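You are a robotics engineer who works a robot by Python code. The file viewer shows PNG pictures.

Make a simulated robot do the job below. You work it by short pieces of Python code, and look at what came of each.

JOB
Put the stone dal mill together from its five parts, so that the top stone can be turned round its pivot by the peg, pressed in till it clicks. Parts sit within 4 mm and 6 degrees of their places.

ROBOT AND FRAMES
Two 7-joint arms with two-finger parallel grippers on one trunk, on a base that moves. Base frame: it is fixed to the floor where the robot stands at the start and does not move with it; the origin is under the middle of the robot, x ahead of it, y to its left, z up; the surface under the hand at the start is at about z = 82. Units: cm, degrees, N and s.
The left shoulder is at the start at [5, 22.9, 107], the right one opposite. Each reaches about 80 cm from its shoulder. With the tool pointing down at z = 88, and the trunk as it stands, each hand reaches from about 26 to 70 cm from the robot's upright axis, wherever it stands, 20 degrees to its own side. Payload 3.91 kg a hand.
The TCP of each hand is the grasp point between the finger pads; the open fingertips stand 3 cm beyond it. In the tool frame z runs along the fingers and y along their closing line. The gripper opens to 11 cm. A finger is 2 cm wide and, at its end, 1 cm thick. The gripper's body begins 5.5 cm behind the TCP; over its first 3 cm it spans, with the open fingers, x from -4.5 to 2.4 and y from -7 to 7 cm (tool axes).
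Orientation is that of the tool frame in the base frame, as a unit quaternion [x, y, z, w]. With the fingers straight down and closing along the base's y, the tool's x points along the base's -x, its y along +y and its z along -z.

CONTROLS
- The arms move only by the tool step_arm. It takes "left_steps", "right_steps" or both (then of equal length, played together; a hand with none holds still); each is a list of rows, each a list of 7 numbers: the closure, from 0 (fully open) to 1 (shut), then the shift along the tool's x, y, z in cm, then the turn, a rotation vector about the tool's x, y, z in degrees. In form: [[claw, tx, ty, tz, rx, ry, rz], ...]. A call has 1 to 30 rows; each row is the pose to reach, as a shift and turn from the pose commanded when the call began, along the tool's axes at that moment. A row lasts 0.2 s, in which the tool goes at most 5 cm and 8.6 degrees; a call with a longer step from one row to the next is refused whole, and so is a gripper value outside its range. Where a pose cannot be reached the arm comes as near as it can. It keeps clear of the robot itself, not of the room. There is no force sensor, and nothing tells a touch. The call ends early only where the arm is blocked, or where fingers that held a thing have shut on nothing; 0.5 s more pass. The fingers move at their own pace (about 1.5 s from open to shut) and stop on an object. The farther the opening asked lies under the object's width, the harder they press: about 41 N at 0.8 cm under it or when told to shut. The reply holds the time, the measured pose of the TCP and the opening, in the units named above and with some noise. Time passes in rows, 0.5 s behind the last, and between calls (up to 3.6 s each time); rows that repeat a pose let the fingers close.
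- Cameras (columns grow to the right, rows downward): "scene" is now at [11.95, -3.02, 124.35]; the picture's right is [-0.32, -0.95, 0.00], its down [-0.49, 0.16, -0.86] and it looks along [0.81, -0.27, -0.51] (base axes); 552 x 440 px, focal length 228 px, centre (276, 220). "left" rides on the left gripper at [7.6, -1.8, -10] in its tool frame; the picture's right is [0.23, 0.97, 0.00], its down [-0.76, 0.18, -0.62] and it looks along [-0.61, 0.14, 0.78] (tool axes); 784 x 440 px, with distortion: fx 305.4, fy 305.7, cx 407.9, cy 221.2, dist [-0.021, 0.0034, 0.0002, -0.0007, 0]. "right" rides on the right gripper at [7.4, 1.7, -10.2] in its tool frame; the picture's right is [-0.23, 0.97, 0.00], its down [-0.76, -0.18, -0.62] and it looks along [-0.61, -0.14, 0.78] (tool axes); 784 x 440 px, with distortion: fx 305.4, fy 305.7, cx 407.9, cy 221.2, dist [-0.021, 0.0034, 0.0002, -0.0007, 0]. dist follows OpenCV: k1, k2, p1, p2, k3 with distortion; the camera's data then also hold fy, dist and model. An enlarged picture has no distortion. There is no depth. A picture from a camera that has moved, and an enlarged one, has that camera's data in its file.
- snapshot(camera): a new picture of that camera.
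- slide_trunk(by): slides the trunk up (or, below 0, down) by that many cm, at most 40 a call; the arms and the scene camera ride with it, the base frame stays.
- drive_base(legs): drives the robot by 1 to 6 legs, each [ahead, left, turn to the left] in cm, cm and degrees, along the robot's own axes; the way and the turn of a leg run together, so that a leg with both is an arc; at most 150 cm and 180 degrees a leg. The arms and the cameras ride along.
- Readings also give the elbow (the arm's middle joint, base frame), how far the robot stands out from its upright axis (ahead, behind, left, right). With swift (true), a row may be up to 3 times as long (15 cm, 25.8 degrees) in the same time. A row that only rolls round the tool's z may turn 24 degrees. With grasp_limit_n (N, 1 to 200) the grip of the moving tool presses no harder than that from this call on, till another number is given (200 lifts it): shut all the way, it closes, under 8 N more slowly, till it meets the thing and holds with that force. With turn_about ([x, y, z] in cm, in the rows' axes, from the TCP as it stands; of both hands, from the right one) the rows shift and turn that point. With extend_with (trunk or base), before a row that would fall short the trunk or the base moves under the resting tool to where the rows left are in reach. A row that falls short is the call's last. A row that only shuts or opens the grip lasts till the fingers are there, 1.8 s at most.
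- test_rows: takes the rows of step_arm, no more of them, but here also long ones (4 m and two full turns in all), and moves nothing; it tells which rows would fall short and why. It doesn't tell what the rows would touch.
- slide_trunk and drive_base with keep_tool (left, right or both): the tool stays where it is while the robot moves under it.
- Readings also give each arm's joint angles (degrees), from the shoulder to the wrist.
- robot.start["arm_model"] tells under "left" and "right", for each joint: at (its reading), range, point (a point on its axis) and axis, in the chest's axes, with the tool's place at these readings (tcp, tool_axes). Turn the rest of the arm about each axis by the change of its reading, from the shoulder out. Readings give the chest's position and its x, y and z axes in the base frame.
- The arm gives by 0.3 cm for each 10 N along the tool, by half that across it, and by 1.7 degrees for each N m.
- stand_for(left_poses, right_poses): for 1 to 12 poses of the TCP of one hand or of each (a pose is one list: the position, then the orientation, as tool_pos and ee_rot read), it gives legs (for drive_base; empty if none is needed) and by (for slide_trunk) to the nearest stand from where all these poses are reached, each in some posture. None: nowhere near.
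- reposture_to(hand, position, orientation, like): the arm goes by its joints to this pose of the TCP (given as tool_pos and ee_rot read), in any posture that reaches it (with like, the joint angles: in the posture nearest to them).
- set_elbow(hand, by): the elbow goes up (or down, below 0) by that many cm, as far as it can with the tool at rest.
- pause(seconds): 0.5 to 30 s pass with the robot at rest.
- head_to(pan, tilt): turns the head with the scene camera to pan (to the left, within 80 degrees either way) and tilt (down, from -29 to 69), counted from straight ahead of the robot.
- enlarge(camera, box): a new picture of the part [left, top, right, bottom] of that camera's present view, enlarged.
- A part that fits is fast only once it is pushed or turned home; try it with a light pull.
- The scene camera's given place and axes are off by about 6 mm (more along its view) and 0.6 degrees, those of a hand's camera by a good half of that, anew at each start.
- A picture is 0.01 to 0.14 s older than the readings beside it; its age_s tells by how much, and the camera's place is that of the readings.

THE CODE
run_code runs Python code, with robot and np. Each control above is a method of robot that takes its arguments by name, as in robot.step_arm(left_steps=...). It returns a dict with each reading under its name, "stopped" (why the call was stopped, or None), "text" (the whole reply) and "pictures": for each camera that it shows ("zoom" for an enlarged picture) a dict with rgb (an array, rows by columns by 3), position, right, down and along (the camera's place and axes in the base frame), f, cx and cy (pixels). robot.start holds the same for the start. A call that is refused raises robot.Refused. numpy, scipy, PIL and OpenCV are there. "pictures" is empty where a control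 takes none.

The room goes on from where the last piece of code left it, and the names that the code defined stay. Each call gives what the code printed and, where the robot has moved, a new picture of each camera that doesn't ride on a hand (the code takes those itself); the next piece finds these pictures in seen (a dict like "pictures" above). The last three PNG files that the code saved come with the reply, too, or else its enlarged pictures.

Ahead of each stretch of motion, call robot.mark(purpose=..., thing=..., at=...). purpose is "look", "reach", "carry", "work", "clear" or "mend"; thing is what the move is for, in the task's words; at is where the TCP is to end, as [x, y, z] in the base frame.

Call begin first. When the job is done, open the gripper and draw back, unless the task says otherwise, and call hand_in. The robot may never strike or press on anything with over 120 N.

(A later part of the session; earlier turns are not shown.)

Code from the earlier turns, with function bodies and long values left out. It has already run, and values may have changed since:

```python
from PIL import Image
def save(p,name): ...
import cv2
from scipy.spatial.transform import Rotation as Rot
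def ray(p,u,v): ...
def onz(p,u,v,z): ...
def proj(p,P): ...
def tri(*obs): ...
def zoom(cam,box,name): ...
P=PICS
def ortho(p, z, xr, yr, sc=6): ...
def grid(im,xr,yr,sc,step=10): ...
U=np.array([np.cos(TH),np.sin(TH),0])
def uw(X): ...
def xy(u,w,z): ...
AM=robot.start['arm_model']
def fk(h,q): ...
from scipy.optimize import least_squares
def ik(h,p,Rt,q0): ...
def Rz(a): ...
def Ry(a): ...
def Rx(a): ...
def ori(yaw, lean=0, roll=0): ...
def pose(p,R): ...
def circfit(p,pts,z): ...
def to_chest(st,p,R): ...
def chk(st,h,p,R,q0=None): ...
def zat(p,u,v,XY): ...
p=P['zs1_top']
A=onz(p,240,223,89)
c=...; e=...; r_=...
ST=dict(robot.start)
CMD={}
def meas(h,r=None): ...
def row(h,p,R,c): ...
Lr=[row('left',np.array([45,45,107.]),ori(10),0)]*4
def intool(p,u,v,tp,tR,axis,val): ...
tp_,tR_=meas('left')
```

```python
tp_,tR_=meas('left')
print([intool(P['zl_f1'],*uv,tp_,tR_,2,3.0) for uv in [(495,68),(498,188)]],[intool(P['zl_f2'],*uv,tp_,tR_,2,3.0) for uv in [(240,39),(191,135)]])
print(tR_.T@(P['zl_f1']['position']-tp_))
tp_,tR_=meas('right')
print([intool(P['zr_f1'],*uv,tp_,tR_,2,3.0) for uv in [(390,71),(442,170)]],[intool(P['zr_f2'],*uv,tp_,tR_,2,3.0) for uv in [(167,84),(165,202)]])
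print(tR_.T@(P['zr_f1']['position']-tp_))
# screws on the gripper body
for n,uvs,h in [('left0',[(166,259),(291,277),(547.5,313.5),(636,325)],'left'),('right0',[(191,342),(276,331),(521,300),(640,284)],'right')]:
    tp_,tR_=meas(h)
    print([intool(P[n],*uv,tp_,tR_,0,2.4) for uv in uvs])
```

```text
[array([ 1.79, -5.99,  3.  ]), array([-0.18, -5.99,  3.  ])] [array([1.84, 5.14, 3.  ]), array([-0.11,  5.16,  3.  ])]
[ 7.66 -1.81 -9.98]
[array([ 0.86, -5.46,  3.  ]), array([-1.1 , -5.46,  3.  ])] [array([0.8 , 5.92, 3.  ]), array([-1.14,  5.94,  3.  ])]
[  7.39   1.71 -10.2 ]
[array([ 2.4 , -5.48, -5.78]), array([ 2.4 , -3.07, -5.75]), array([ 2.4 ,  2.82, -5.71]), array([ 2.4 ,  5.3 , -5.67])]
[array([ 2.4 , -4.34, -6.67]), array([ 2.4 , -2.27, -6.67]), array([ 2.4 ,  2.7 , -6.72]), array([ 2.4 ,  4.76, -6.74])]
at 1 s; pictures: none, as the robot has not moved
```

```python
qs=np.array(ST['right_joint angles'])
ch=np.array(ST['chest position'])
def ik3(h,p,Rt,q0,q3):
    m=AM[h];rg=np.array(m['range'])
    def f(q):
        a,b,_=fk(h,q); return np.r_[a-p,20*Rot.from_matrix(b@Rt.T).as_rotvec(),0.1*(q[2]-q3)]
    r=least_squares(f,np.clip(q0,rg[:,0]+1.1,rg[:,1]-1.1),bounds=(rg[:,0]+1,rg[:,1]-1))
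    return r.x,np.linalg.norm(r.fun[:6])
for yaw in [73.8,-106.2]:
    q=qs.copy(); q[6]=5 if yaw>0 else 170
    for q3 in [60,30,0,-30,-60,-80,-95]:
        if yaw<0 and q3==30: q[6]=-150
        q,e=ik3('right',np.array([44.3,-53.8,97])-ch,ori(yaw),q,q3)
        path=np.array([fk('right',qs+(q-qs)*t)[0]+ch for t in np.linspace(0,1,11)])
        print(yaw,np.round(q),round(e,2),'elbow',fk('right',q)[2][3]+ch,'minz',path[:,2].min().round(1),'max u',(path@U).max().round(1),'mid',path[5])
```

```text
73.8 [ 83.   5.  63.  75. 105. 114.  31.] 0.1 elbow [ 35.55 -27.53 104.12] minz 97.0 max u 67.5 mid [ 38.56 -51.67 102.82]
73.8 [ 81.   5.  60.  76. 107. 114.  31.] 0.99 elbow [ 35.44 -27.4  102.96] minz 96.9 max u 67.7 mid [ 38.66 -51.77 102.9 ]
73.8 [ 78.   5.  57.  77. 110. 114.  32.] 1.88 elbow [ 35.27 -27.37 101.82] minz 96.8 max u 68.0 mid [ 38.78 -51.9  102.99]
73.8 [ 76.   5.  54.  78. 113. 114.  33.] 2.78 elbow [ 35.04 -27.44 100.68] minz 96.7 max u 68.3 mid [ 38.92 -52.07 103.1 ]
73.8 [ 74.   6.  51.  78. 116. 114.  35.] 3.71 elbow [ 34.75 -27.65  99.53] minz 96.6 max u 68.7 mid [ 39.09 -52.3  103.24]
73.8 [ 72.   6.  49.  78. 118. 114.  36.] 4.36 elbow [ 34.51 -27.88  98.77] minz 96.5 max u 69.0 mid [ 39.23 -52.48 103.35]
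73.8 [ 71.   7.  47.  78. 119. 114.  37.] 4.86 elbow [ 34.3  -28.12  98.19] minz 96.4 max u 69.3 mid [ 39.36 -52.65 103.45]
-106.2 [ 96.  -3.  81.  96.  94.  97. 171.] 10.12 elbow [ 35.81 -23.27 110.54] minz 96.4 max u 63.3 mid [ 35.27 -50.99 101.29]
-106.2 [  81.    5.   60.   76.  107.  114. -149.] 0.99 elbow [ 35.44 -27.38 102.96] minz 96.9 max u 67.7 mid [ 38.65 -51.77 102.89]
-106.2 [  78.    5.   57.   77.  110.  114. -148.] 1.88 elbow [ 35.27 -27.35 101.82] minz 96.8 max u 68.0 mid [ 38.77 -51.9  102.99]
-106.2 [  76.    5.   54.   78.  113.  114. -147.] 2.78 elbow [ 35.04 -27.43 100.67] minz 96.7 max u 68.3 mid [ 38.91 -52.07 103.1 ]
-106.2 [  74.    6.   51.   78.  116.  114. -145.] 3.71 elbow [ 34.75 -27.64  99.53] minz 96.6 max u 68.7 mid [ 39.08 -52.29 103.23]
-106.2 [  72.    6.   49.   78.  118.  114. -144.] 4.36 elbow [ 34.51 -27.87  98.76] minz 96.5 max u 69.0 mid [ 39.22 -52.48 103.34]
-106.2 [  71.    7.   47.   78.  119.  114. -143.] 4.86 elbow [ 34.3  -28.11  98.18] minz 96.4 max u 69.3 mid [ 39.35 -52.64 103.44]
at 1 s; pictures: none, as the robot has not moved
```

```python
for st in [(15,0,-56,107),(15,0,-60,107),(15,2,-60,107)]:
    print(st,xy(st[0],st[1],0))
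    for n,h,p,R in [('pin','left',xy(72,25,91),ori(-30)),('peg0','left',xy(83,25,94),ori(-30,0)),('pegup','left',xy(83,25,102),ori(-30,0)),
                    ('stone','left',xy(74.5,44,88),ori(15)),('stoneup','left',xy(74.5,44,98),ori(15)),('mill','left',xy(56,41,95),ori(-10)),('millstone','left',xy(51.5,44.5,91),ori(15)),('millpeg','left',xy(51.5,44.5,106),ori(-10)),('bridge','left',xy(68,-17.4,86.3),ori(-106.2)),('bridgeup','left',xy(68,-17.4,100),ori(-106.2)),('bridge2','left',xy(68,-17.4,86.3),ori(73.8)),('millb','left',xy(56,41,94),ori(15))]:
        q,e=chk(st,h,p,R,np.array([95,35,-90,76,-85,95,-90.]));print('  ',n,np.round(q),round(e,2))
L=[pose(xy(83,25,z),ori(-30)) for z in (94,102)]+[pose(xy(56,41,z),ori(0)) for z in (90,104)]+[pose(xy(74.5,44,88),ori(15)),pose(xy(68,-17.4,86.3),ori(73.8))]
print(robot.stand_for(left_poses=L)['text'])
```

```text
(15, 0, -56, 107) [12.14 -8.82  0.  ]
   pin [  95.   72.  -91.   93.  -88.   94. -133.] 0.0
   peg0 [  97.   52.  -91.   55.  -89.   96. -151.] 0.0
   pegup [ 106.   48.  -91.   48.  -89.  105. -154.] 0.0
   stone [  92.   81.  -93.   68.  -89.   90. -122.] 0.0
   stoneup [ 104.   78.  -88.   64.  -94.  106. -123.] 0.0
   mill [ 100.  111.  -83.  115.  -86.  106. -130.] 0.0
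   millstone [  96.  123.  -87.  119.  -89.   99. -114.] 0.0
   millpeg [  74.  119.  -47.  109.  -72.  114. -138.] 0.0
   bridge [  90.    8.  -94.   65.  -90.   85. -171.] 1.47
   bridgeup [  98.    7.  -80.   62.  -90.  102. -171.] 2.03
   bridge2 [ 90.   6. -93.  59. -89.  87.   3.] 0.0
   millb [  98.  112.  -84.  115.  -87.  104. -105.] 0.0
(15, 0, -60, 107) [12.14 -8.82  0.  ]
   pin [  95.   79.  -90.   96.  -89.   94. -133.] 0.0
   peg0 [  98.   60.  -91.   60.  -89.   97. -150.] 0.0
   pegup [ 107.   56.  -91.   54.  -90.  106. -152.] 0.0
   stone [  92.   88.  -93.   71.  -90.   90. -122.] 0.0
   stoneup [ 103.   84.  -85.   67.  -96.  107. -123.] 0.0
   mill [ 100.  118.  -82.  116.  -87.  107. -132.] 0.0
   millstone [  96.  130.  -86.  119.  -89.   99. -116.] 0.0
   millpeg [  76.  126.  -50.  109.  -72.  114. -140.] 0.0
   bridge [  90.   14.  -93.   68.  -90.   87. -171.] 0.67
   bridgeup [  97.   12.  -79.   65.  -90.  104. -171.] 1.15
   bridge2 [ 90.  13. -93.  66. -89.  87.   6.] 0.0
   millb [  99.  119.  -83.  117.  -87.  105. -107.] 0.0
(15, 2, -60, 107) [13.31 -7.2   0.  ]
   pin [  95.   77.  -90.   97.  -88.   94. -130.] 0.0
   peg0 [  98.   58.  -91.   61.  -89.   97. -147.] 0.0
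   pegup [ 106.   54.  -90.   55.  -90.  106. -150.] 0.0
   stone [  92.   87.  -93.   74.  -90.   90. -118.] 0.0
   stoneup [ 103.   84.  -85.   71.  -95.  107. -119.] 0.0
   mill [ 100.  117.  -82.  119.  -86.  107. -128.] 0.0
   millstone [  96.  129.  -86.  123.  -89.   99. -112.] 0.0
   millpeg [  76.  125.  -49.  112.  -70.  114. -136.] 0.0
   bridge [  90.   10.  -93.   64.  -90.   86. -171.] 0.95
   bridgeup [  98.    9.  -80.   61.  -90.  103. -171.] 1.48
   bridge2 [ 90.   9. -93.  60. -89.  87.   5.] 0.0
   millb [  99.  118.  -83.  119.  -86.  105. -103.] 0.0
legs: [[15.0, -7.5, 0.0], [0.0, 0.0, -90.0]]
by: 0.0
at 1 s; pictures: scene
```

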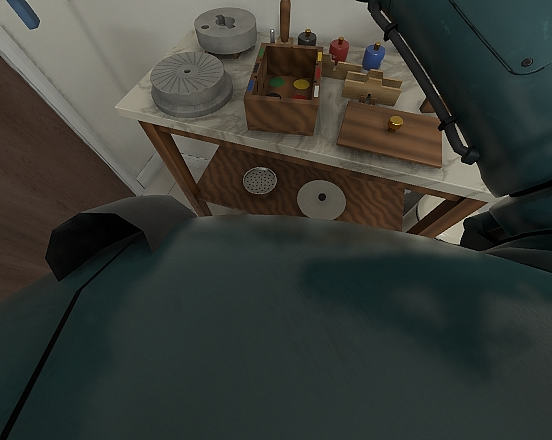

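```python
robot.mark(purpose='look',thing='free room to the right of the robot',at=[31.3,-47.5,106])
r=robot.head_to(pan=-80,tilt=25)
ST.update(r)
```

```text
at 3 s; pictures: scene
```

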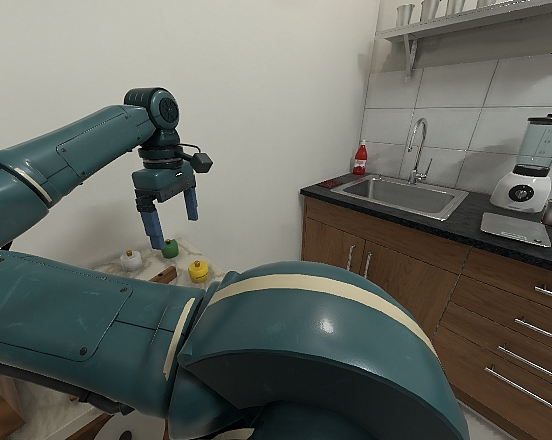

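```python
P['scene2']=seen['scene']
print(uw(onz(P['scene2'],301,191,90)),uw(onz(P['scene2'],551,265,90)))
zoom('scene',[95,130,245,250],'zs2_hand')
zoom('scene',[118,222,210,295],'zs2_br')
```

```text
[ 80.27 -91.32  90.  ] [ -5.1 -89.8  90. ]
at 3 s; pictures: zs2_hand.png, zs2_br.png
```

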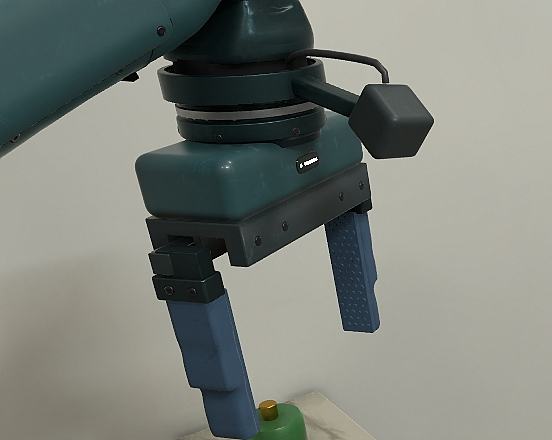

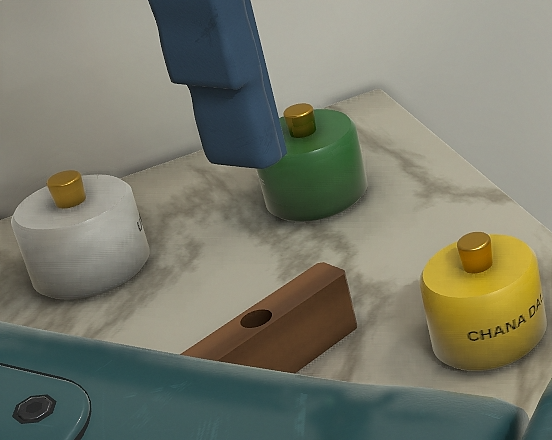

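```python
robot.mark(purpose='reach',thing='pivot pin (stand at the table)',at=[57,-41,114])
r=robot.slide_trunk(by=6); print(r['t'],r['stopped'])
r=robot.drive_base(legs=[[15.5,-1.7,-58]]); print(r['text'])
r=robot.head_to(pan=48,tilt=35); ST.update(r)
r=robot.snapshot(camera='left');P['left1']=r['pictures']['left'];save(P['left1'],'left1.png');print(r.keys())
```

```text
4.4 None
t: 7.4
left_tool_pos: [57.28, -40.58, 113.84]
left_ee_rot: [0.481, 0.877, -0.001, 0.001]
left_opening: 11.01
left_joint angles: [111.9, 35.1, -87.8, 76.3, -75.6, 108.4, -136.0]
left_elbow: [60.37, -12.6, 122.91]
right_tool_pos: [-11.11, -60.5, 111.99]
right_ee_rot: [0.48, 0.877, -0.001, 0.0]
right_opening: 11.02
right_joint angles: [101.5, -9.2, 66.9, 105.1, 71.5, 110.4, 78.5]
right_elbow: [14.26, -48.95, 120.06]
trunk travel left (down, up): [-35.0, 15.3]
robot x, y, heading: [11.81, -8.64, -57.3]
stands out: [56.1, 29.5, 45.5, 54.4]
chest position: [12.07, -8.45, 113.03]
chest axes: [[0.5377, -0.8431, 0.0002], [0.8431, 0.5377, -0.0002], [0.0, 0.0003, 1.0]]
head pan, tilt: [-80.1, 24.9]
dict_keys(['stopped', 'text', 'taken', 'pictures'])
at 10 s; pictures: scene, left1.png
```

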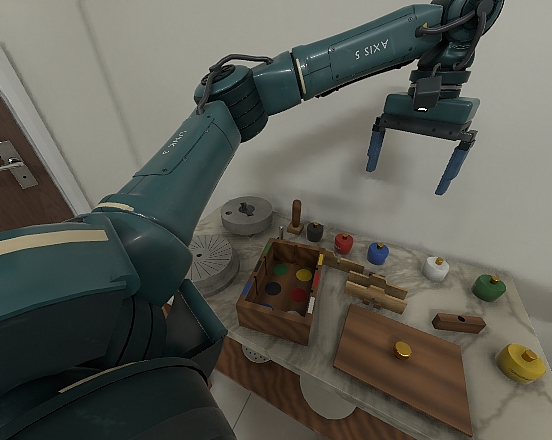

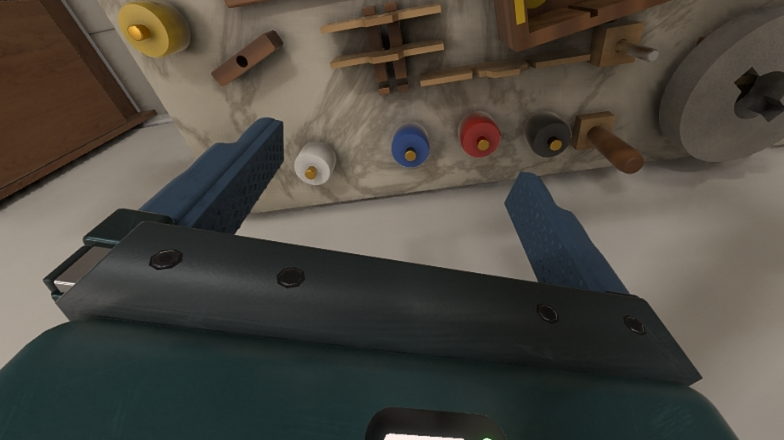

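```python
for h in ['left','right']: CMD[h]=list(meas(h))+[0.0]
V={}
def mosaic(name,k=3,vmax=300,urange=(0,784)):
    # undistorted high-res mosaic of the left camera
    f=305.4*k; cx=430*k; cy=235*k; Wd=int(830*k); H=int((vmax+20)*k)
    im=np.zeros((H,Wd,3),np.uint8)
    bw=784/k; bh=440/k
    us=np.linspace(urange[0],urange[1]-bw,int(np.ceil((urange[1]-urange[0])/bw*1.03))); vs=np.linspace(0,vmax-bh,int(np.ceil(vmax/bh*1.03)))
    poss=[];ax=[]
    for u0 in us:
        for v0 in vs:
            p=robot.enlarge(camera='left',box=[int(u0),int(v0),int(u0+bw),int(v0+bh)])['pictures']['zoom']
            sc=f/p['f']; M=np.array([[sc,0,cx-sc*(p['cx']-0.5)],[0,sc,cy-sc*(p['cy']-0.5)]])
            t=cv2.warpAffine(np.asarray(p['rgb']).astype(np.uint8),M,(Wd,H),flags=cv2.INTER_CUBIC)
            m=cv2.warpAffine(np.ones(p['rgb'].shape[:2],np.uint8),M,(Wd,H),flags=cv2.INTER_NEAREST); m=cv2.erode(m,np.ones((5,5),np.uint8))>0
            im[m]=t[m]; poss.append(p['position']);ax.append([p['right'],p['down'],p['along']])
    ax=np.mean(ax,0)
    v=dict(rgb=im,f=f,cx=cx,cy=cy,position=np.mean(poss,0),right=ax[0],down=ax[1],along=ax[2],tool=meas('left'),opening=ST['left_opening'])
    v['nom']=(v['position'].copy(),ax.copy())
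    V[name]=v; return v
import time
t0=time.time();v=mosaic('v1');print(time.time()-t0)
tp_,tR_=v['tool'];print(tR_.T@(v['position']-tp_),(v['nom'][1]@tR_).round(4).tolist())
zoom('scene',[215,180,325,268],'zs3_a')
zoom('scene',[340,80,490,200],'zs3_hand')
Image.fromarray(v['rgb'][:700,1300:]).save('v1.png')
```

```text
11.727933406829834
[ 7.58 -2.   -9.97] [[0.2277, 0.9738, 0.0009], [-0.7615, 0.1786, -0.623], [-0.6069, 0.1412, 0.7822]]
at 10 s; pictures: zs3_a.png, zs3_hand.png, v1.png
```

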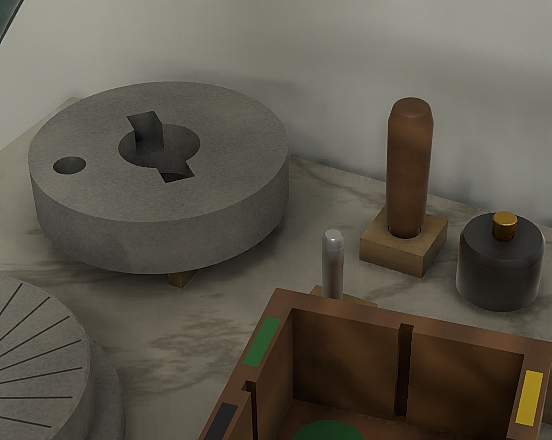

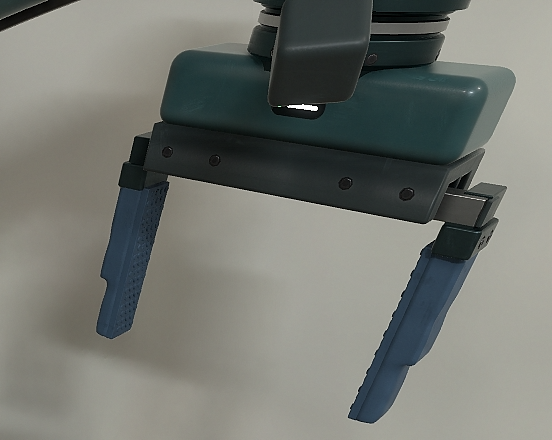

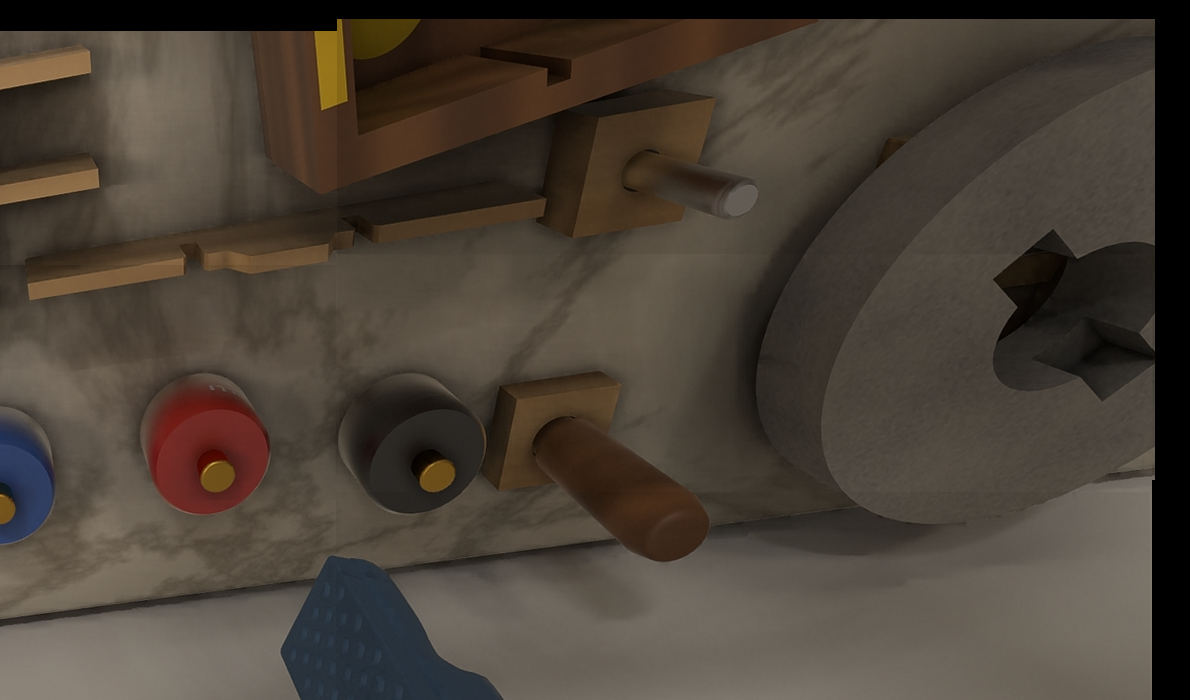

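```python
print(ST['text'])
def fkw(r=None,h='left'):
    r=r or ST
    Rc=np.array(r['chest axes']).T; a,b,_=fk(h,np.array(r[h+'_joint angles'])); return Rc@a+np.array(r['chest position']),Rc@b
print(fkw()[0],meas('left')[0],V['v1']['position'],P['left1']['position'])
CAMOFF=np.array([-0.83,0.42,0.0])  # correction in tool axes
def corr(p,R=None):
    R=meas('left')[1] if R is None else R
    q=dict(p);q['position']=np.array(p['position'])+R@CAMOFF;return q
v=corr(V['v1'])
for n,a,b in [('pin top',(333,234),(2040,199)),('peg top',(412,104),(1978,533)),('peg hole',(404,233),(1866,445)),('knob',(505,217),(1737,476)),('notch n1',(194,177),(2294,279)),('notch n2',(165,183),(2353,230))]:
    X,e=tri((P['zs3_a'],*a),(v,*b));print(n,X,uw(X),e)
l0=corr(P['zl0'],meas('left',robot.start)[1])
for n,a,b in [('pin hole',(84,217),(1945,171)),('peg hole',(55,311),(1866,445))]:
    X,e=tri((l0,*a),(v,*b));print(n,X,uw(X),e)
```

```text
t: 9.9
left_tool_pos: [57.24, -40.55, 113.82]
left_ee_rot: [0.481, 0.877, 0.0, 0.0]
left_opening: 11.01
left_joint angles: [111.9, 35.1, -87.8, 76.3, -75.6, 108.4, -136.0]
left_elbow: [60.37, -12.6, 122.91]
right_tool_pos: [-11.13, -60.53, 111.97]
right_ee_rot: [0.481, 0.877, 0.0, 0.0]
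right_opening: 11.02
right_joint angles: [101.5, -9.3, 66.9, 105.1, 71.5, 110.4, 78.5]
right_elbow: [14.26, -48.95, 120.06]
trunk travel left (down, up): [-35.0, 15.3]
robot x, y, heading: [11.81, -8.65, -57.3]
stands out: [56.1, 29.5, 45.4, 54.5]
chest position: [12.07, -8.49, 113.03]
chest axes: [[0.5374, -0.8433, 0.0], [0.8433, 0.5374, 0.0], [0.0, 0.0, 1.0]]
head pan, tilt: [48.0, 35.1]
[ 57.25 -40.55 113.92] [ 57.24 -40.55 113.82] [ 51.48 -35.23 123.79] [ 51.48 -35.23 123.79]
pin top [ 72.8  -22.59  91.37] [72.17 24.51 91.37] [0.15, 0.15]
peg top [ 80.66 -28.92  94.53] [82.26 24.01 94.53] [0.22, 0.22]
peg hole [ 81.88 -28.93  84.33] [83.25 24.73 84.33] [0.24, 0.24]
knob [ 76.39 -33.86  88.77] [81.7  17.51 88.77] [0.01, 0.01]
notch n1 [ 83.84 -15.68  88.52] [77.04 36.6  88.52] [0.27, 0.27]
notch n2 [ 83.44 -13.81  88.49] [75.62 37.87 88.49] [0.3, 0.3]
pin hole [ 73.67 -22.21  84.91] [72.66 25.34 84.91] [0.36, 0.36]
peg hole [ 82.62 -28.65  83.9 ] [83.68 25.39 83.9 ] [0.14, 0.14]
at 10 s; pictures: none, as the robot has not moved
```

```python
from scipy.spatial.transform import Slerp
def claw(op): return 1-op/11.0
def plan(wps,R1=None,c1=None,v=20,w=36,blend=4,h='left',rs=(0,1),cs=(0,1),nmin=2):
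    p0,Ra,c0=CMD[h]; R1=Ra if R1 is None else R1; c1=c0 if c1 is None else c1
    pts=[p0]+[np.array(x,float) for x in wps]; path=[pts[0]]
    for i in range(1,len(pts)-1):
        a,b,c=pts[i-1],pts[i],pts[i+1]; la=np.linalg.norm(b-a);lc=np.linalg.norm(c-b)
        bl=blend[i-1] if np.ndim(blend) else blend
        A=b+(a-b)*min(bl/la,0.5 if i>1 else 0.9);C=b+(c-b)*min(bl/lc,0.5 if i<len(pts)-2 else 0.9)
        path+= [(1-t)**2*A+2*t*(1-t)*b+t*t*C for t in np.linspace(0,1,15)]
    path=np.array(path+[pts[-1]]); s=np.r_[0,np.cumsum(np.linalg.norm(np.diff(path,axis=0),axis=1))]; L=max(s[-1],1e-6)
    rv=Rot.from_matrix(Ra.T@R1).as_rotvec()
    n=nmin
    while True:
        t=np.linspace(0,1,201); e=min(0.5,3.0/n); vel=np.sin(np.pi/2*np.clip(np.minimum(t,1-t)/e,0,1))+0.05; S=np.cumsum(vel);S=(S-S[0])/(S[-1]-S[0])
        k=np.interp(np.arange(0,n+1)/n,t,S)
        X=np.array([np.interp(k*L,s,path[:,j]) for j in range(3)]).T
        kr=np.clip((k-rs[0])/(rs[1]-rs[0]),0,1); kc=np.clip((k-cs[0])/(cs[1]-cs[0]),0,1)
        if np.linalg.norm(np.diff(X,axis=0),axis=1).max()<=v*0.2 and np.diff(kr).max()*np.degrees(np.linalg.norm(rv))<=w*0.2: break
        n+=1
    return [(X[i],Ra@Rot.from_rotvec(rv*kr[i]).as_matrix(),c0+(c1-c0)*kc[i]) for i in range(1,n+1)]
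LOG=[]
def status():
    p,R=meas('left');pc,Rc,c=CMD['left'];pf,Rf=fkw()
    print('t',ST['t'],'cmd',pc,'meas-cmd',p-pc,'fk-cmd',pf-pc,'rot err(base)',np.degrees(Rot.from_matrix(R@Rc.T).as_rotvec()),'open',ST['left_opening'],'q',ST['left_joint angles'],'stopped',ST['stopped'])
def run(seq,h='left',test=True,**kw):
    for i in range(0,len(seq),30):
        part=seq[i:i+30]; rows=[row(h,*x) for x in part]
        if test:
            t=robot.test_rows(**{h+'_steps':rows})['text']
            if 'fall short' in t and 'would fall short:' in t: print(t); raise RuntimeError('short')
        r=robot.step_arm(**{h+'_steps':rows},**kw); ST.update(r); CMD[h]=[np.array(part[-1][0]),part[-1][1],part[-1][2]]
        LOG.append((CMD[h],{k:x for k,x in r.items() if k!='pictures'}))
        if r['stopped']: print(r['text']); raise RuntimeError('stopped')
    status(); return r
robot.mark(purpose='reach',thing='pivot pin',at=[72.9,-22.5,91.4])
r=run(plan([[70,-26,106],[72.9,-22.5,98.5]],ori(-28),claw(4.0),blend=6))
print(r['text'],r['pictures'].keys())
v=mosaic('v2');tp_,tR_=v['tool'];print(tR_.T@(v['position']-tp_),(v['nom'][1]@tR_).round(4).tolist())
Image.fromarray(v['rgb']).resize((1660,640),Image.LANCZOS).save('v2.png')
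```

```text
t 12.6 cmd [ 72.9 -22.5  98.5] meas-cmd [ 0.15 -0.12  0.02] fk-cmd [ 0.07 -0.03  0.07] rot err(base) [-0.11  0.03 -0.13] open 3.95 q [107.5, 72.8, -103.5, 92.8, -84.7, 92.9, -131.1] stopped None
t: 12.6
left_tool_pos: [73.05, -22.62, 98.52]
left_ee_rot: [0.243, 0.97, -0.001, 0.0]
left_opening: 3.95
left_joint angles: [107.5, 72.8, -103.5, 92.8, -84.7, 92.9, -131.1]
left_elbow: [64.2, 6.22, 115.86]
right_tool_pos: [-11.13, -60.53, 111.96]
right_ee_rot: [0.481, 0.877, 0.0, 0.0]
right_opening: 11.02
right_joint angles: [101.6, -9.2, 66.8, 105.0, 71.4, 110.4, 78.5]
right_elbow: [14.26, -48.95, 120.06]
left joints allow a turn about the tool's z of: [40.0, -300.0]
trunk travel left (down, up): [-35.0, 15.3]
robot x, y, heading: [11.82, -8.65, -57.3]
stands out: [49.4, 29.5, 57.9, 54.5]
chest position: [12.1, -8.47, 112.95]
chest axes: [[0.5374, -0.8433, 0.0], [0.8433, 0.5374, 0.0], [0.0, 0.0, 1.0]]
head pan, tilt: [48.0, 35.1] dict_keys([])
[ 7.62 -1.9  -9.94] [[0.2281, 0.9737, 0.0013], [-0.7616, 0.1793, -0.6228], [-0.6066, 0.1411, 0.7824]]
at 13 s; pictures: scene, v2.png
```

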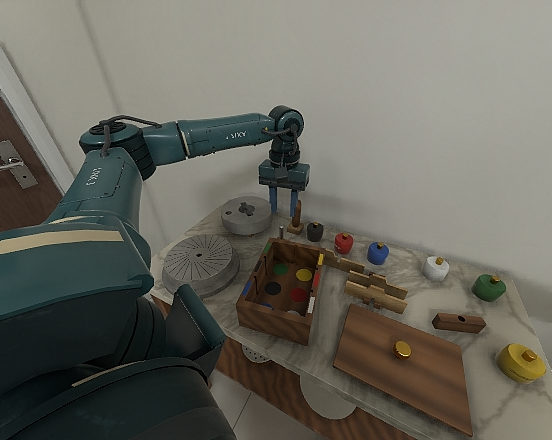

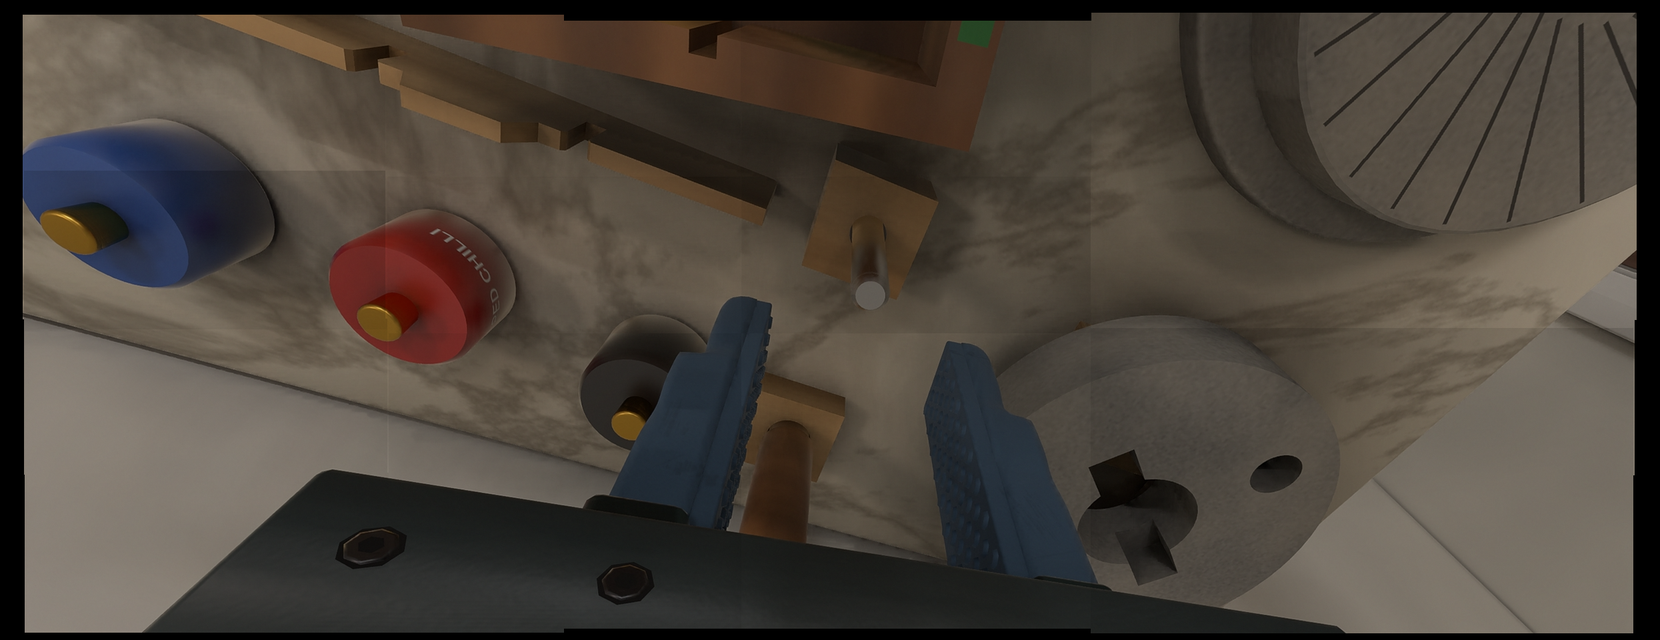

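```python
def crops(items,name='c.png',r=30,k=5,cols=4):
    tiles=[]
    for it in items:
        p,u,v=it[:3]; u=int(round(u));v=int(round(v))
        im=cv2.getRectSubPix(np.asarray(p['rgb']).astype(np.uint8),(2*r+1,2*r+1),(u,v)).astype(float)
        lo,hi=np.percentile(im,[0.5,99.5]); im=np.clip((im-lo)/(hi-lo+1e-6),0,1)**0.8*255
        im=cv2.resize(im.astype(np.uint8),None,fx=k,fy=k,interpolation=cv2.INTER_CUBIC)
        c=int((r+0.5)*k)
        for d in range(-r//10*10,r+1,10):
            for e in range(-r//10*10,r+1,10):
                cv2.circle(im,(c+d*k,c+e*k),1,(255,255,0),-1)
        cv2.drawMarker(im,(c,c),(255,0,0),cv2.MARKER_CROSS,9,1)
        cv2.putText(im,'%d,%d'%(u,v),(3,14),0,0.5,(0,255,0),1); tiles.append(im)
    while len(tiles)%cols: tiles.append(np.zeros_like(tiles[0]))
    Image.fromarray(np.vstack([np.hstack(tiles[i:i+cols]) for i in range(0,len(tiles),cols)])).save(name)
CAMP=np.array([7.66,-1.81,-9.98])+CAMOFF
CAMR=np.array([[0.228, 0.9737, 0.001], [-0.7616, 0.179, -0.6229], [-0.6067, 0.1411, 0.7823]])
CAMR=Rot.from_matrix(CAMR).as_matrix()
def toolcam(v):
    q=dict(v);q['position']=CAMP.copy();q['right'],q['down'],q['along']=CAMR;return q
its=[]
for n in ['v1','v2']:
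    o=V[n]['opening']/2+0.06
    for X in [(1,-o,3),(-1,-o,3),(1,o,3),(-1,o,3)]:
        its.append((V[n],*proj(toolcam(V[n]),X)))
crops(its)
```

```text
at 13 s; pictures: c.png
```

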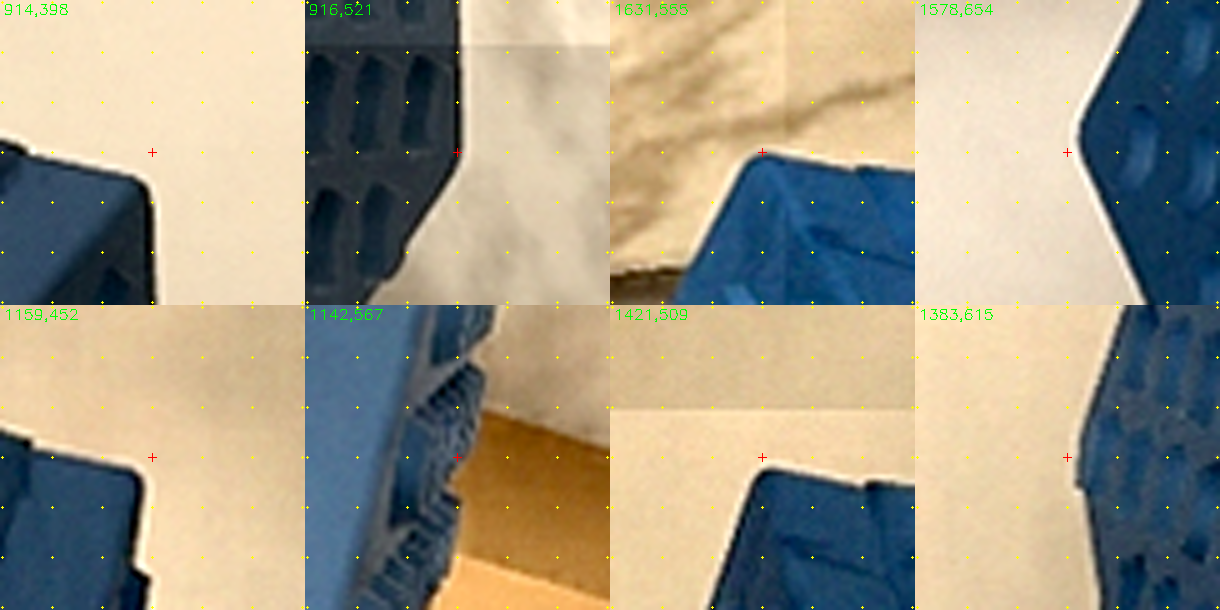

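```python
FING=[('v1',1,-1,914,403.5),('v1',-1,-1,917,522),('v1',1,1,1629,554.5),('v1',-1,1,1579.5,651.5),('v2',1,-1,1158,454.5),('v2',1,1,1420,510),('v2',-1,1,1384.5,614)]
CAMP_NOM=np.array([7.62,-1.85,-9.98]); CAMR_NOM=CAMR.copy()
def tool_est(v,r,cmd=None):
    # mean of the tool pose by the reading, the joints and the camera's reading
    p1,R1=meas('left',r);p2,R2=fkw(r)
    R3=Rot.from_matrix(v['nom'][1].T@CAMR_NOM).as_matrix()
    Rm=Rot.from_matrix([R1,R2,R3]).mean().as_matrix(); p3=v['nom'][0]-Rm@CAMP_NOM
    print('tool est',p1,p2,p3)
    v['tool0']=((p1+p2+p3)/3,Rm); v['tool']=v['tool0']
tool_est(V['v2'],ST)
tool_est(V['v1'],{'left_tool_pos':[57.26,-40.56,113.83],'left_ee_rot':[0.481,0.877,0,0],'left_joint angles':[111.9,35.1,-87.8,76.3,-75.6,108.4,-136.0],'chest position':[12.08,-8.47,113.02],'chest axes':ST['chest axes']})
def setcam(v,tool=None,cp=None,cR=None):
    p,R=tool or v['tool'];cp=CAMP if cp is None else cp;cR=CAMR if cR is None else cR
    v['position']=p+R@cp; v['right'],v['down'],v['along']=cR@R.T
for n in V: setcam(V[n])
def rays(v,uv,cRw):
    d=np.c_[(uv[:,0]-v['cx'])/v['f'],(uv[:,1]-v['cy'])/v['f'],np.ones(len(uv))]; return d@cRw
def hp(im,s=12):
    g=np.log(cv2.cvtColor(im,cv2.COLOR_RGB2GRAY).astype(np.float32)+8); g=cv2.GaussianBlur(g,(0,0),1.0); return g-cv2.GaussianBlur(g,(0,0),s)
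def planematch(a,b,z,xr=(40,100),yr=(-65,22),sc=20,win=30,srch=16,thr=0.8):
    A0=ortho(V[a],z,xr,yr,sc);B0=ortho(V[b],z,xr,yr,sc);A=hp(A0);B=hp(B0);out=[]
    for i in range(win+srch,A.shape[0]-win-srch,24):
        for j in range(win+srch,A.shape[1]-win-srch,24):
            c=A0[i-win:i+win+1,j-win:j+win+1]
            if c.max(2).min()<12 or B0[i-win:i+win+1,j-win:j+win+1].max(2).min()<12: continue
            t=A[i-win:i+win+1,j-win:j+win+1]
            if t.std()<0.012 or t.std()>0.12: continue
            m=cv2.matchTemplate(B[i-win-srch:i+win+srch+1,j-win-srch:j+win+srch+1],t,cv2.TM_CCOEFF_NORMED)
            k,l=np.unravel_index(m.argmax(),m.shape)
            if m[k,l]<thr or min(k,l)<3 or max(k,l)>2*srch-3: continue
            ring=m[k-3:k+4,l-3:l+4].copy();ring[1:-1,1:-1]=-1
            if ring.max()>m[k,l]-0.04: continue
            dk=(m[k-1,l]-m[k+1,l])/(2*(m[k-1,l]-2*m[k,l]+m[k+1,l]));dl=(m[k,l-1]-m[k,l+1])/(2*(m[k,l-1]-2*m[k,l]+m[k,l+1]))
            Xa=np.array([xr[1]-i/sc,yr[1]-j/sc,z]);Xb=np.array([xr[1]-(i+k+dk-srch)/sc,yr[1]-(j+l+dl-srch)/sc,z])
            out.append(np.r_[proj(V[a],Xa),proj(V[b],Xb),Xa[:2],(Xb-Xa)[:2]])
    return np.array(out)
M={}
M[('v1','v2','table')]=m=planematch('v1','v2',82);print(len(m));print(m[:,4:])
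```

```text
tool est [ 73.05 -22.62  98.52] [ 72.97 -22.53  98.57] [ 73.03 -22.66  98.48]
tool est [ 57.26 -40.56 113.83] [ 57.26 -40.53 113.91] [ 57.14 -40.66 113.81]
36
[[ 79.7  -24.7    0.41  -0.1 ]
 [ 78.5  -16.3    0.36   0.06]
 [ 78.5  -41.5    0.35  -0.11]
 [ 78.5  -42.7    0.32  -0.11]
 [ 77.3  -16.3    0.36   0.05]
 [ 77.3  -25.9    0.35   0.06]
 [ 77.3  -41.5    0.33  -0.11]
 [ 77.3  -42.7    0.34  -0.13]
 [ 77.3  -43.9    0.33  -0.1 ]
 [ 73.7  -31.9    0.3   -0.04]
 [ 73.7  -48.7    0.29  -0.18]
 [ 72.5  -30.7    0.32  -0.02]
 [ 72.5  -31.9    0.33  -0.04]
 [ 72.5  -33.1    0.32  -0.04]
 [ 72.5  -34.3    0.32  -0.04]
 [ 72.5  -35.5    0.32  -0.06]
 [ 72.5  -48.7    0.32  -0.19]
 [ 72.5  -49.9    0.31  -0.2 ]
 [ 71.3  -31.9    0.3   -0.03]
 [ 71.3  -33.1    0.31  -0.04]
 [ 71.3  -34.3    0.31  -0.05]
 [ 71.3  -35.5    0.3   -0.07]
 [ 71.3  -48.7    0.29  -0.18]
 [ 71.3  -49.9    0.31  -0.17]
 [ 71.3  -51.1    0.31  -0.2 ]
 [ 70.1  -33.1    0.35  -0.05]
 [ 70.1  -34.3    0.32  -0.05]
 [ 70.1  -35.5    0.3   -0.07]
 [ 67.7  -37.9    0.39  -0.1 ]
 [ 66.5  -39.1    0.3   -0.09]
 [ 66.5  -40.3    0.23  -0.07]
 [ 66.5  -41.5    0.22  -0.09]
 [ 66.5  -42.7    0.19  -0.12]
 [ 65.3  -41.5    0.22  -0.1 ]
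 [ 65.3  -42.7    0.21  -0.12]
 [ 64.1  -42.7    0.25  -0.11]]
at 13 s; pictures: none, as the robot has not moved
```

```python
PL={'table':82.0}
PTS={}   # name -> list of (view,u,v)
def bundle():
    global CAMP,CAMR
    names=list(V); pls=list(PL)
    def unpack(x):
        cp=CAMP_NOM+x[:3]; cR=CAMR_NOM@Rot.from_rotvec(np.radians(x[3:6])).as_matrix().T
        T={n:(V[n]['tool0'][0]+x[7+6*i:10+6*i],Rot.from_rotvec(np.radians(x[10+6*i:13+6*i])).as_matrix()@V[n]['tool0'][1]) for i,n in enumerate(names)}
        return cp,cR,T,dict(zip(pls,x[7+6*len(names):]))
    def f(x):
        cp,cR,T,zs=unpack(x); res=[x[:3]/0.5,x[3:6]/0.35,[(x[6]-0.06)/0.05]]
        for i,n in enumerate(names): res+= [x[7+6*i:10+6*i]/0.07,x[10+6*i:13+6*i]/0.1]
        for n,sx,sy,u,v_ in FING:
            X=cR@(np.array([sx*0.98,sy*(V[n]['opening']/2+x[6]),3])-cp); res.append((np.array([V[n]['cx'],V[n]['cy']])+V[n]['f']*X[:2]/X[2]-[u,v_])/1.2)
        C={n:(T[n][0]+T[n][1]@cp,cR@T[n][1].T) for n in names}
        for (a,b,pl),m in M.items():
            if len(m)==0: continue
            Xs=[]
            for n,uv in ((a,m[:,:2]),(b,m[:,2:4])):
                d=rays(V[n],uv,C[n][1]); Xs.append(C[n][0]+d*((zs[pl]-C[n][0][2])/d[:,2])[:,None])
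            e=(Xs[0]-Xs[1])[:,:2]/0.025; nn=np.linalg.norm(e,axis=1)+1e-9
            res.append((e*(np.sqrt(np.log1p(nn**2))/nn)[:,None]).ravel())
        for k,obs in PTS.items():
            A=np.zeros((3,3));b=np.zeros(3);L=[]
            for n,u,v_ in obs:
                d=rays(V[n],np.array([[u,v_]]),C[n][1])[0];d/=np.linalg.norm(d);Mm=np.eye(3)-np.outer(d,d);A+=Mm;b+=Mm@C[n][0];L.append((Mm,C[n][0]))
            X=np.linalg.solve(A,b); res+=[Mm@(X-o)/0.025 for Mm,o in L]
        res.append([(zs[k]-PL[k])/3 for k in pls])
        return np.concatenate(res)
    x0=np.r_[CAMP-CAMP_NOM,0,0,0,0.06,np.zeros(6*len(names)),[PL[k] for k in pls]]
    r=least_squares(f,x0); cp,cR,T,zs=unpack(r.x); CAMP,CAMR=cp,cR; PL.update(zs)
    sd=np.sqrt(np.diag(np.linalg.inv(r.jac.T@r.jac)))
    print('cost',r.cost,'cam',r.x[:7],'sd',sd[:7],'planes',zs,sd[7+6*len(names):])
    for i,n in enumerate(names): V[n]['tool']=T[n]; setcam(V[n]); print(' ',n,r.x[7+6*i:13+6*i])
bundle()
crops([(V['v1'],2040,199),(V['v2'],1306,442),(V['v1'],2294,279),(V['v2'],1634,699),(V['v1'],2353,230),(V['v2'],1701,675),(V['v1'],2014,97),(V['v2'],1407,303)])
```

```text
cost 16.05772864133132 cam [-0.74  0.42 -0.07 -0.28  0.04  0.27  0.08] sd [0.04 0.04 0.05 0.11 0.14 0.1  0.02] planes {'table': np.float64(82.03445610318036)} [0.16]
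  v1 [ 0.02 -0.    0.01  0.01 -0.02 -0.03]
  v2 [-0.02  0.   -0.01  0.02  0.01  0.01]
at 13 s; pictures: c.png
```

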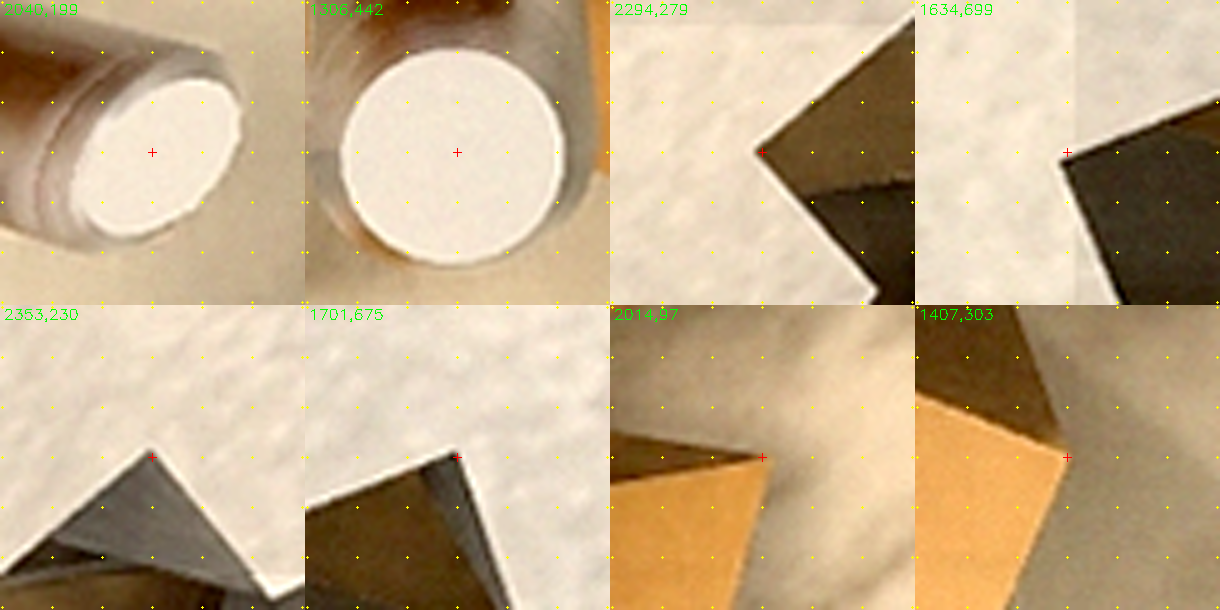

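```python
PTS.update(pintop=[('v1',2040.6,200),('v2',1305.3,442.8)],n1=[('v1',2292.5,279),('v2',1632.3,700.5)],n2=[('v1',2353,228.5),('v2',1701,673.5)],holder=[('v1',2016,97),('v2',1407.5,302.5)])
bundle()
def T(k): return tri(*[(V[n],u,v) for n,u,v in PTS[k]])
for k in PTS: print(k,T(k))
zh=T('holder')[0][2]
print('hole',onz(V['v2'],1303,357,zh),onz(V['v1'],1945,171,zh))
pt=T('pintop')[0]
def overlay(p,curves,name,box=None,k=1,gain=1.5):
    im=np.clip(np.asarray(p['rgb']).astype(float)*gain,0,255).astype(np.uint8)
    x0,y0,x1,y1=box or (0,0,im.shape[1],im.shape[0]);x0=max(int(x0),0);y0=max(int(y0),0);x1=int(x1);y1=int(y1)
    im=cv2.resize(im[y0:y1,x0:x1],None,fx=k,fy=k,interpolation=cv2.INTER_CUBIC if k>=1 else cv2.INTER_AREA)
    cols=[(255,0,0),(0,255,0),(0,255,255),(255,255,0),(255,0,255)]
    for i,c in enumerate(curves):
        uv=(np.atleast_2d(proj(p,c))-[x0,y0]+0.5)*k-0.5
        for u,v_ in uv:
            if abs(u)<1e4 and abs(v_)<1e4: cv2.circle(im,(int(round(u)),int(round(v_))),1,cols[i%5],-1)
    Image.fromarray(im).save(name)
def circ(c,r,n=36,R=np.eye(3)):
    t=np.linspace(0,2*np.pi,n,endpoint=False); return np.array(c)+np.c_[r*np.cos(t),r*np.sin(t),0*t]@R.T
cs=[circ(pt,0.45),circ(pt-[0,0,0.3],0.55),circ([pt[0],pt[1],zh],0.55),circ([pt[0],pt[1],zh],0.65)]
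overlay(V['v2'],cs,'a.png',(1230,300,1390,480),4)
overlay(V['v1'],cs,'b.png',(1900,120,2080,240),4)
```

```text
cost 16.487612335290976 cam [-0.75  0.41 -0.07 -0.3   0.04  0.26  0.08] sd [0.04 0.03 0.05 0.11 0.14 0.1  0.02] planes {'table': np.float64(82.01248726907052)} [0.16]
  v1 [ 0.02 -0.01  0.01  0.   -0.01 -0.03]
  v2 [-0.02  0.01 -0.01  0.03  0.    0.01]
pintop (array([ 73.49, -22.21,  90.77]), [0.0, 0.0])
n1 (array([ 84.49, -15.37,  88.04]), [0.01, 0.01])
n2 (array([ 83.98, -13.49,  88.08]), [0.01, 0.01])
holder (array([ 73.03, -19.42,  85.04]), [0.0, 0.0])
hole [ 73.63 -22.21  85.04] [ 73.61 -22.11  85.04]
at 13 s; pictures: a.png, b.png
```

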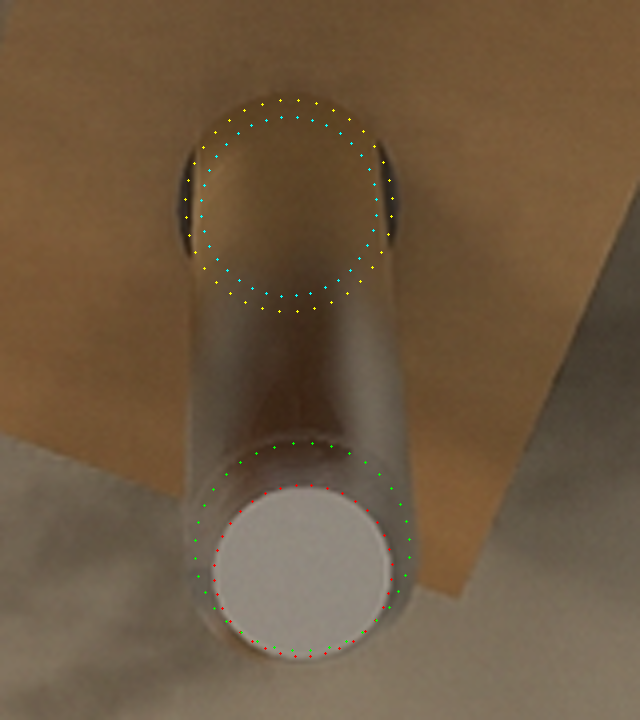

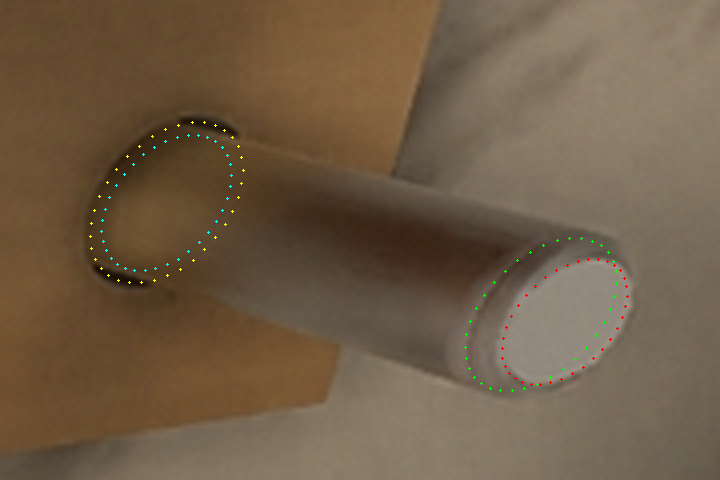

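```python
print('divider',tri((V['v2'],1152,312),(V['v1'],1843,198)))
CMD['left'][0],CMD['left'][1]=V['v2']['tool']
G=np.array([73.49,-22.21,91.0])
seq=plan([G],ori(-28),claw(3.0),v=12)
seq+=[(G,ori(-28),1.0)]
r=run(seq)
v=mosaic('v3');tool_est(v,ST);setcam(v)
overlay(v,[circ(pt,0.45),circ([pt[0],pt[1],zh],0.6)],'v3.png',k=0.6,gain=1.2)
```

```text
divider (array([ 71.47, -25.37,  85.69]), [0.01, 0.01])
t 14.7 cmd [ 73.49 -22.21  91.  ] meas-cmd [-0.07  0.07  0.05] fk-cmd [-0.08  0.13  0.08] rot err(base) [-0.08  0.14  0.46] open 1.13 q [98.6, 73.5, -105.8, 92.7, -87.8, 82.3, -131.5] stopped None
tool est [ 73.42 -22.14  91.05] [ 73.41 -22.08  91.08] [ 73.42 -22.27  90.95]
at 15 s; pictures: scene, v3.png
```

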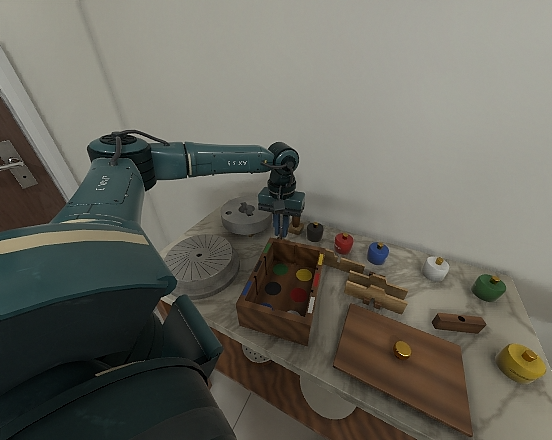

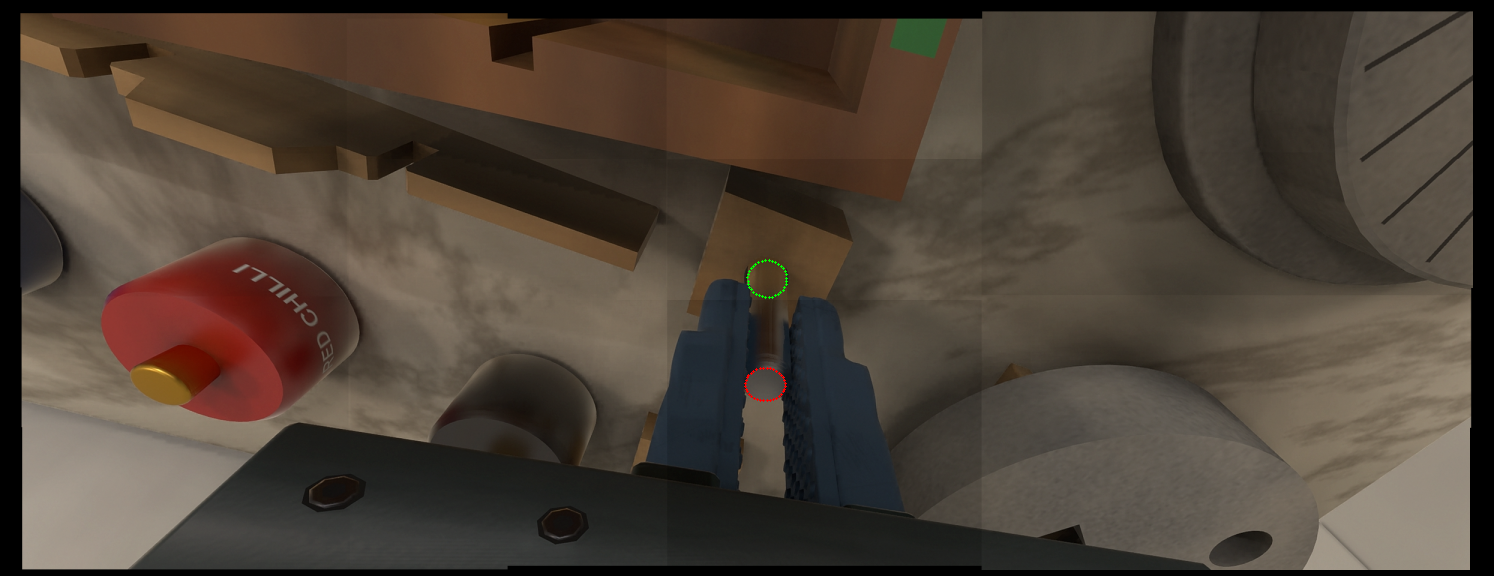

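```python
g2=np.array([(1316,54),(1325,125),(1351,176),(1393,208),(1445,223),(1510,220),(1582,202)])*1.5
g3=np.array([(1366,69),(1361,160),(1383,223),(1427,261)])/0.6
for i in range(4): print(tri((V['v2'],*g2[i]),(V['v3'],*g3[i])))
M[('v2','v3','table')]=m=planematch('v2','v3',82);print(len(m))
M[('v1','v3','table')]=m=planematch('v1','v3',82);print(len(m))
bundle()
for i in range(4): print(tri((V['v2'],*g2[i]),(V['v3'],*g3[i])))
for z in [86.5,87,87.5]: print(circfit(V['v2'],g2,z))
```

```text
(array([71.38, -7.97, 86.8 ]), [0.01, 0.01])
(array([73.48, -7.33, 86.78]), [0.01, 0.01])
(array([75.3 , -6.24, 86.84]), [0.01, 0.01])
(array([76.82, -4.58, 86.75]), [0.01, 0.01])
77
17
cost 59.203288943821384 cam [-0.74  0.41 -0.07 -0.31  0.01  0.26  0.08] sd [0.04 0.03 0.05 0.09 0.12 0.1  0.02] planes {'table': np.float64(82.02489236254551)} [0.11]
  v1 [ 0.02 -0.01  0.    0.    0.   -0.03]
  v2 [-0.03 -0.   -0.01  0.02  0.03  0.02]
  v3 [ 0.    0.01  0.01  0.02 -0.05 -0.01]
(array([71.34, -8.07, 86.95]), [0.0, 0.0])
(array([73.42, -7.44, 86.92]), [0.01, 0.01])
(array([75.23, -6.36, 86.98]), [0.0, 0.0])
(array([76.74, -4.7 , 86.89]), [0.0, 0.0])
(array([70.12,  0.47, 86.5 ]), np.float64(8.394362204364533), np.float64(0.011922767824728297))
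(array([70.03, -0.01, 87.  ]), np.float64(8.204119957203845), np.float64(0.011652560977785607))
(array([69.94, -0.49, 87.5 ]), np.float64(8.013877710041887), np.float64(0.011382354130842147))
at 15 s; pictures: none, as the robot has not moved
```

```python
robot.mark(purpose='carry',thing='pivot pin into the bottom stone',at=[70.04,0.04,92.5])
r=run(plan([[73.49,-22.21,100.0],[70.04,0.04,100.0],[70.04,0.04,97.3]],ori(-2),v=16,blend=[4,3],rs=(0.2,0.9)))
v=mosaic('v4');tool_est(v,ST);setcam(v)
overlay(v,[circ([70.04,0.04,86.97],0.8),circ([70.04,0.04,86.97],8.2,120)],'v4.png',k=0.6,gain=1.2)
zoom('scene',[158,200,250,273],'zs4')
```

```text
t 17.6 cmd [70.04  0.04 97.3 ] meas-cmd [-0.16  0.08  0.23] fk-cmd [-0.13  0.11 -0.03] rot err(base) [ 0.34 -0.01  0.05] open 1.12 q [99.2, 114.2, -88.8, 115.4, -89.4, 100.5, -123.2] stopped None
tool est [69.88  0.12 97.53] [69.91  0.15 97.27] [69.98  0.04 97.44]
at 18 s; pictures: scene, v4.png, zs4.png
```

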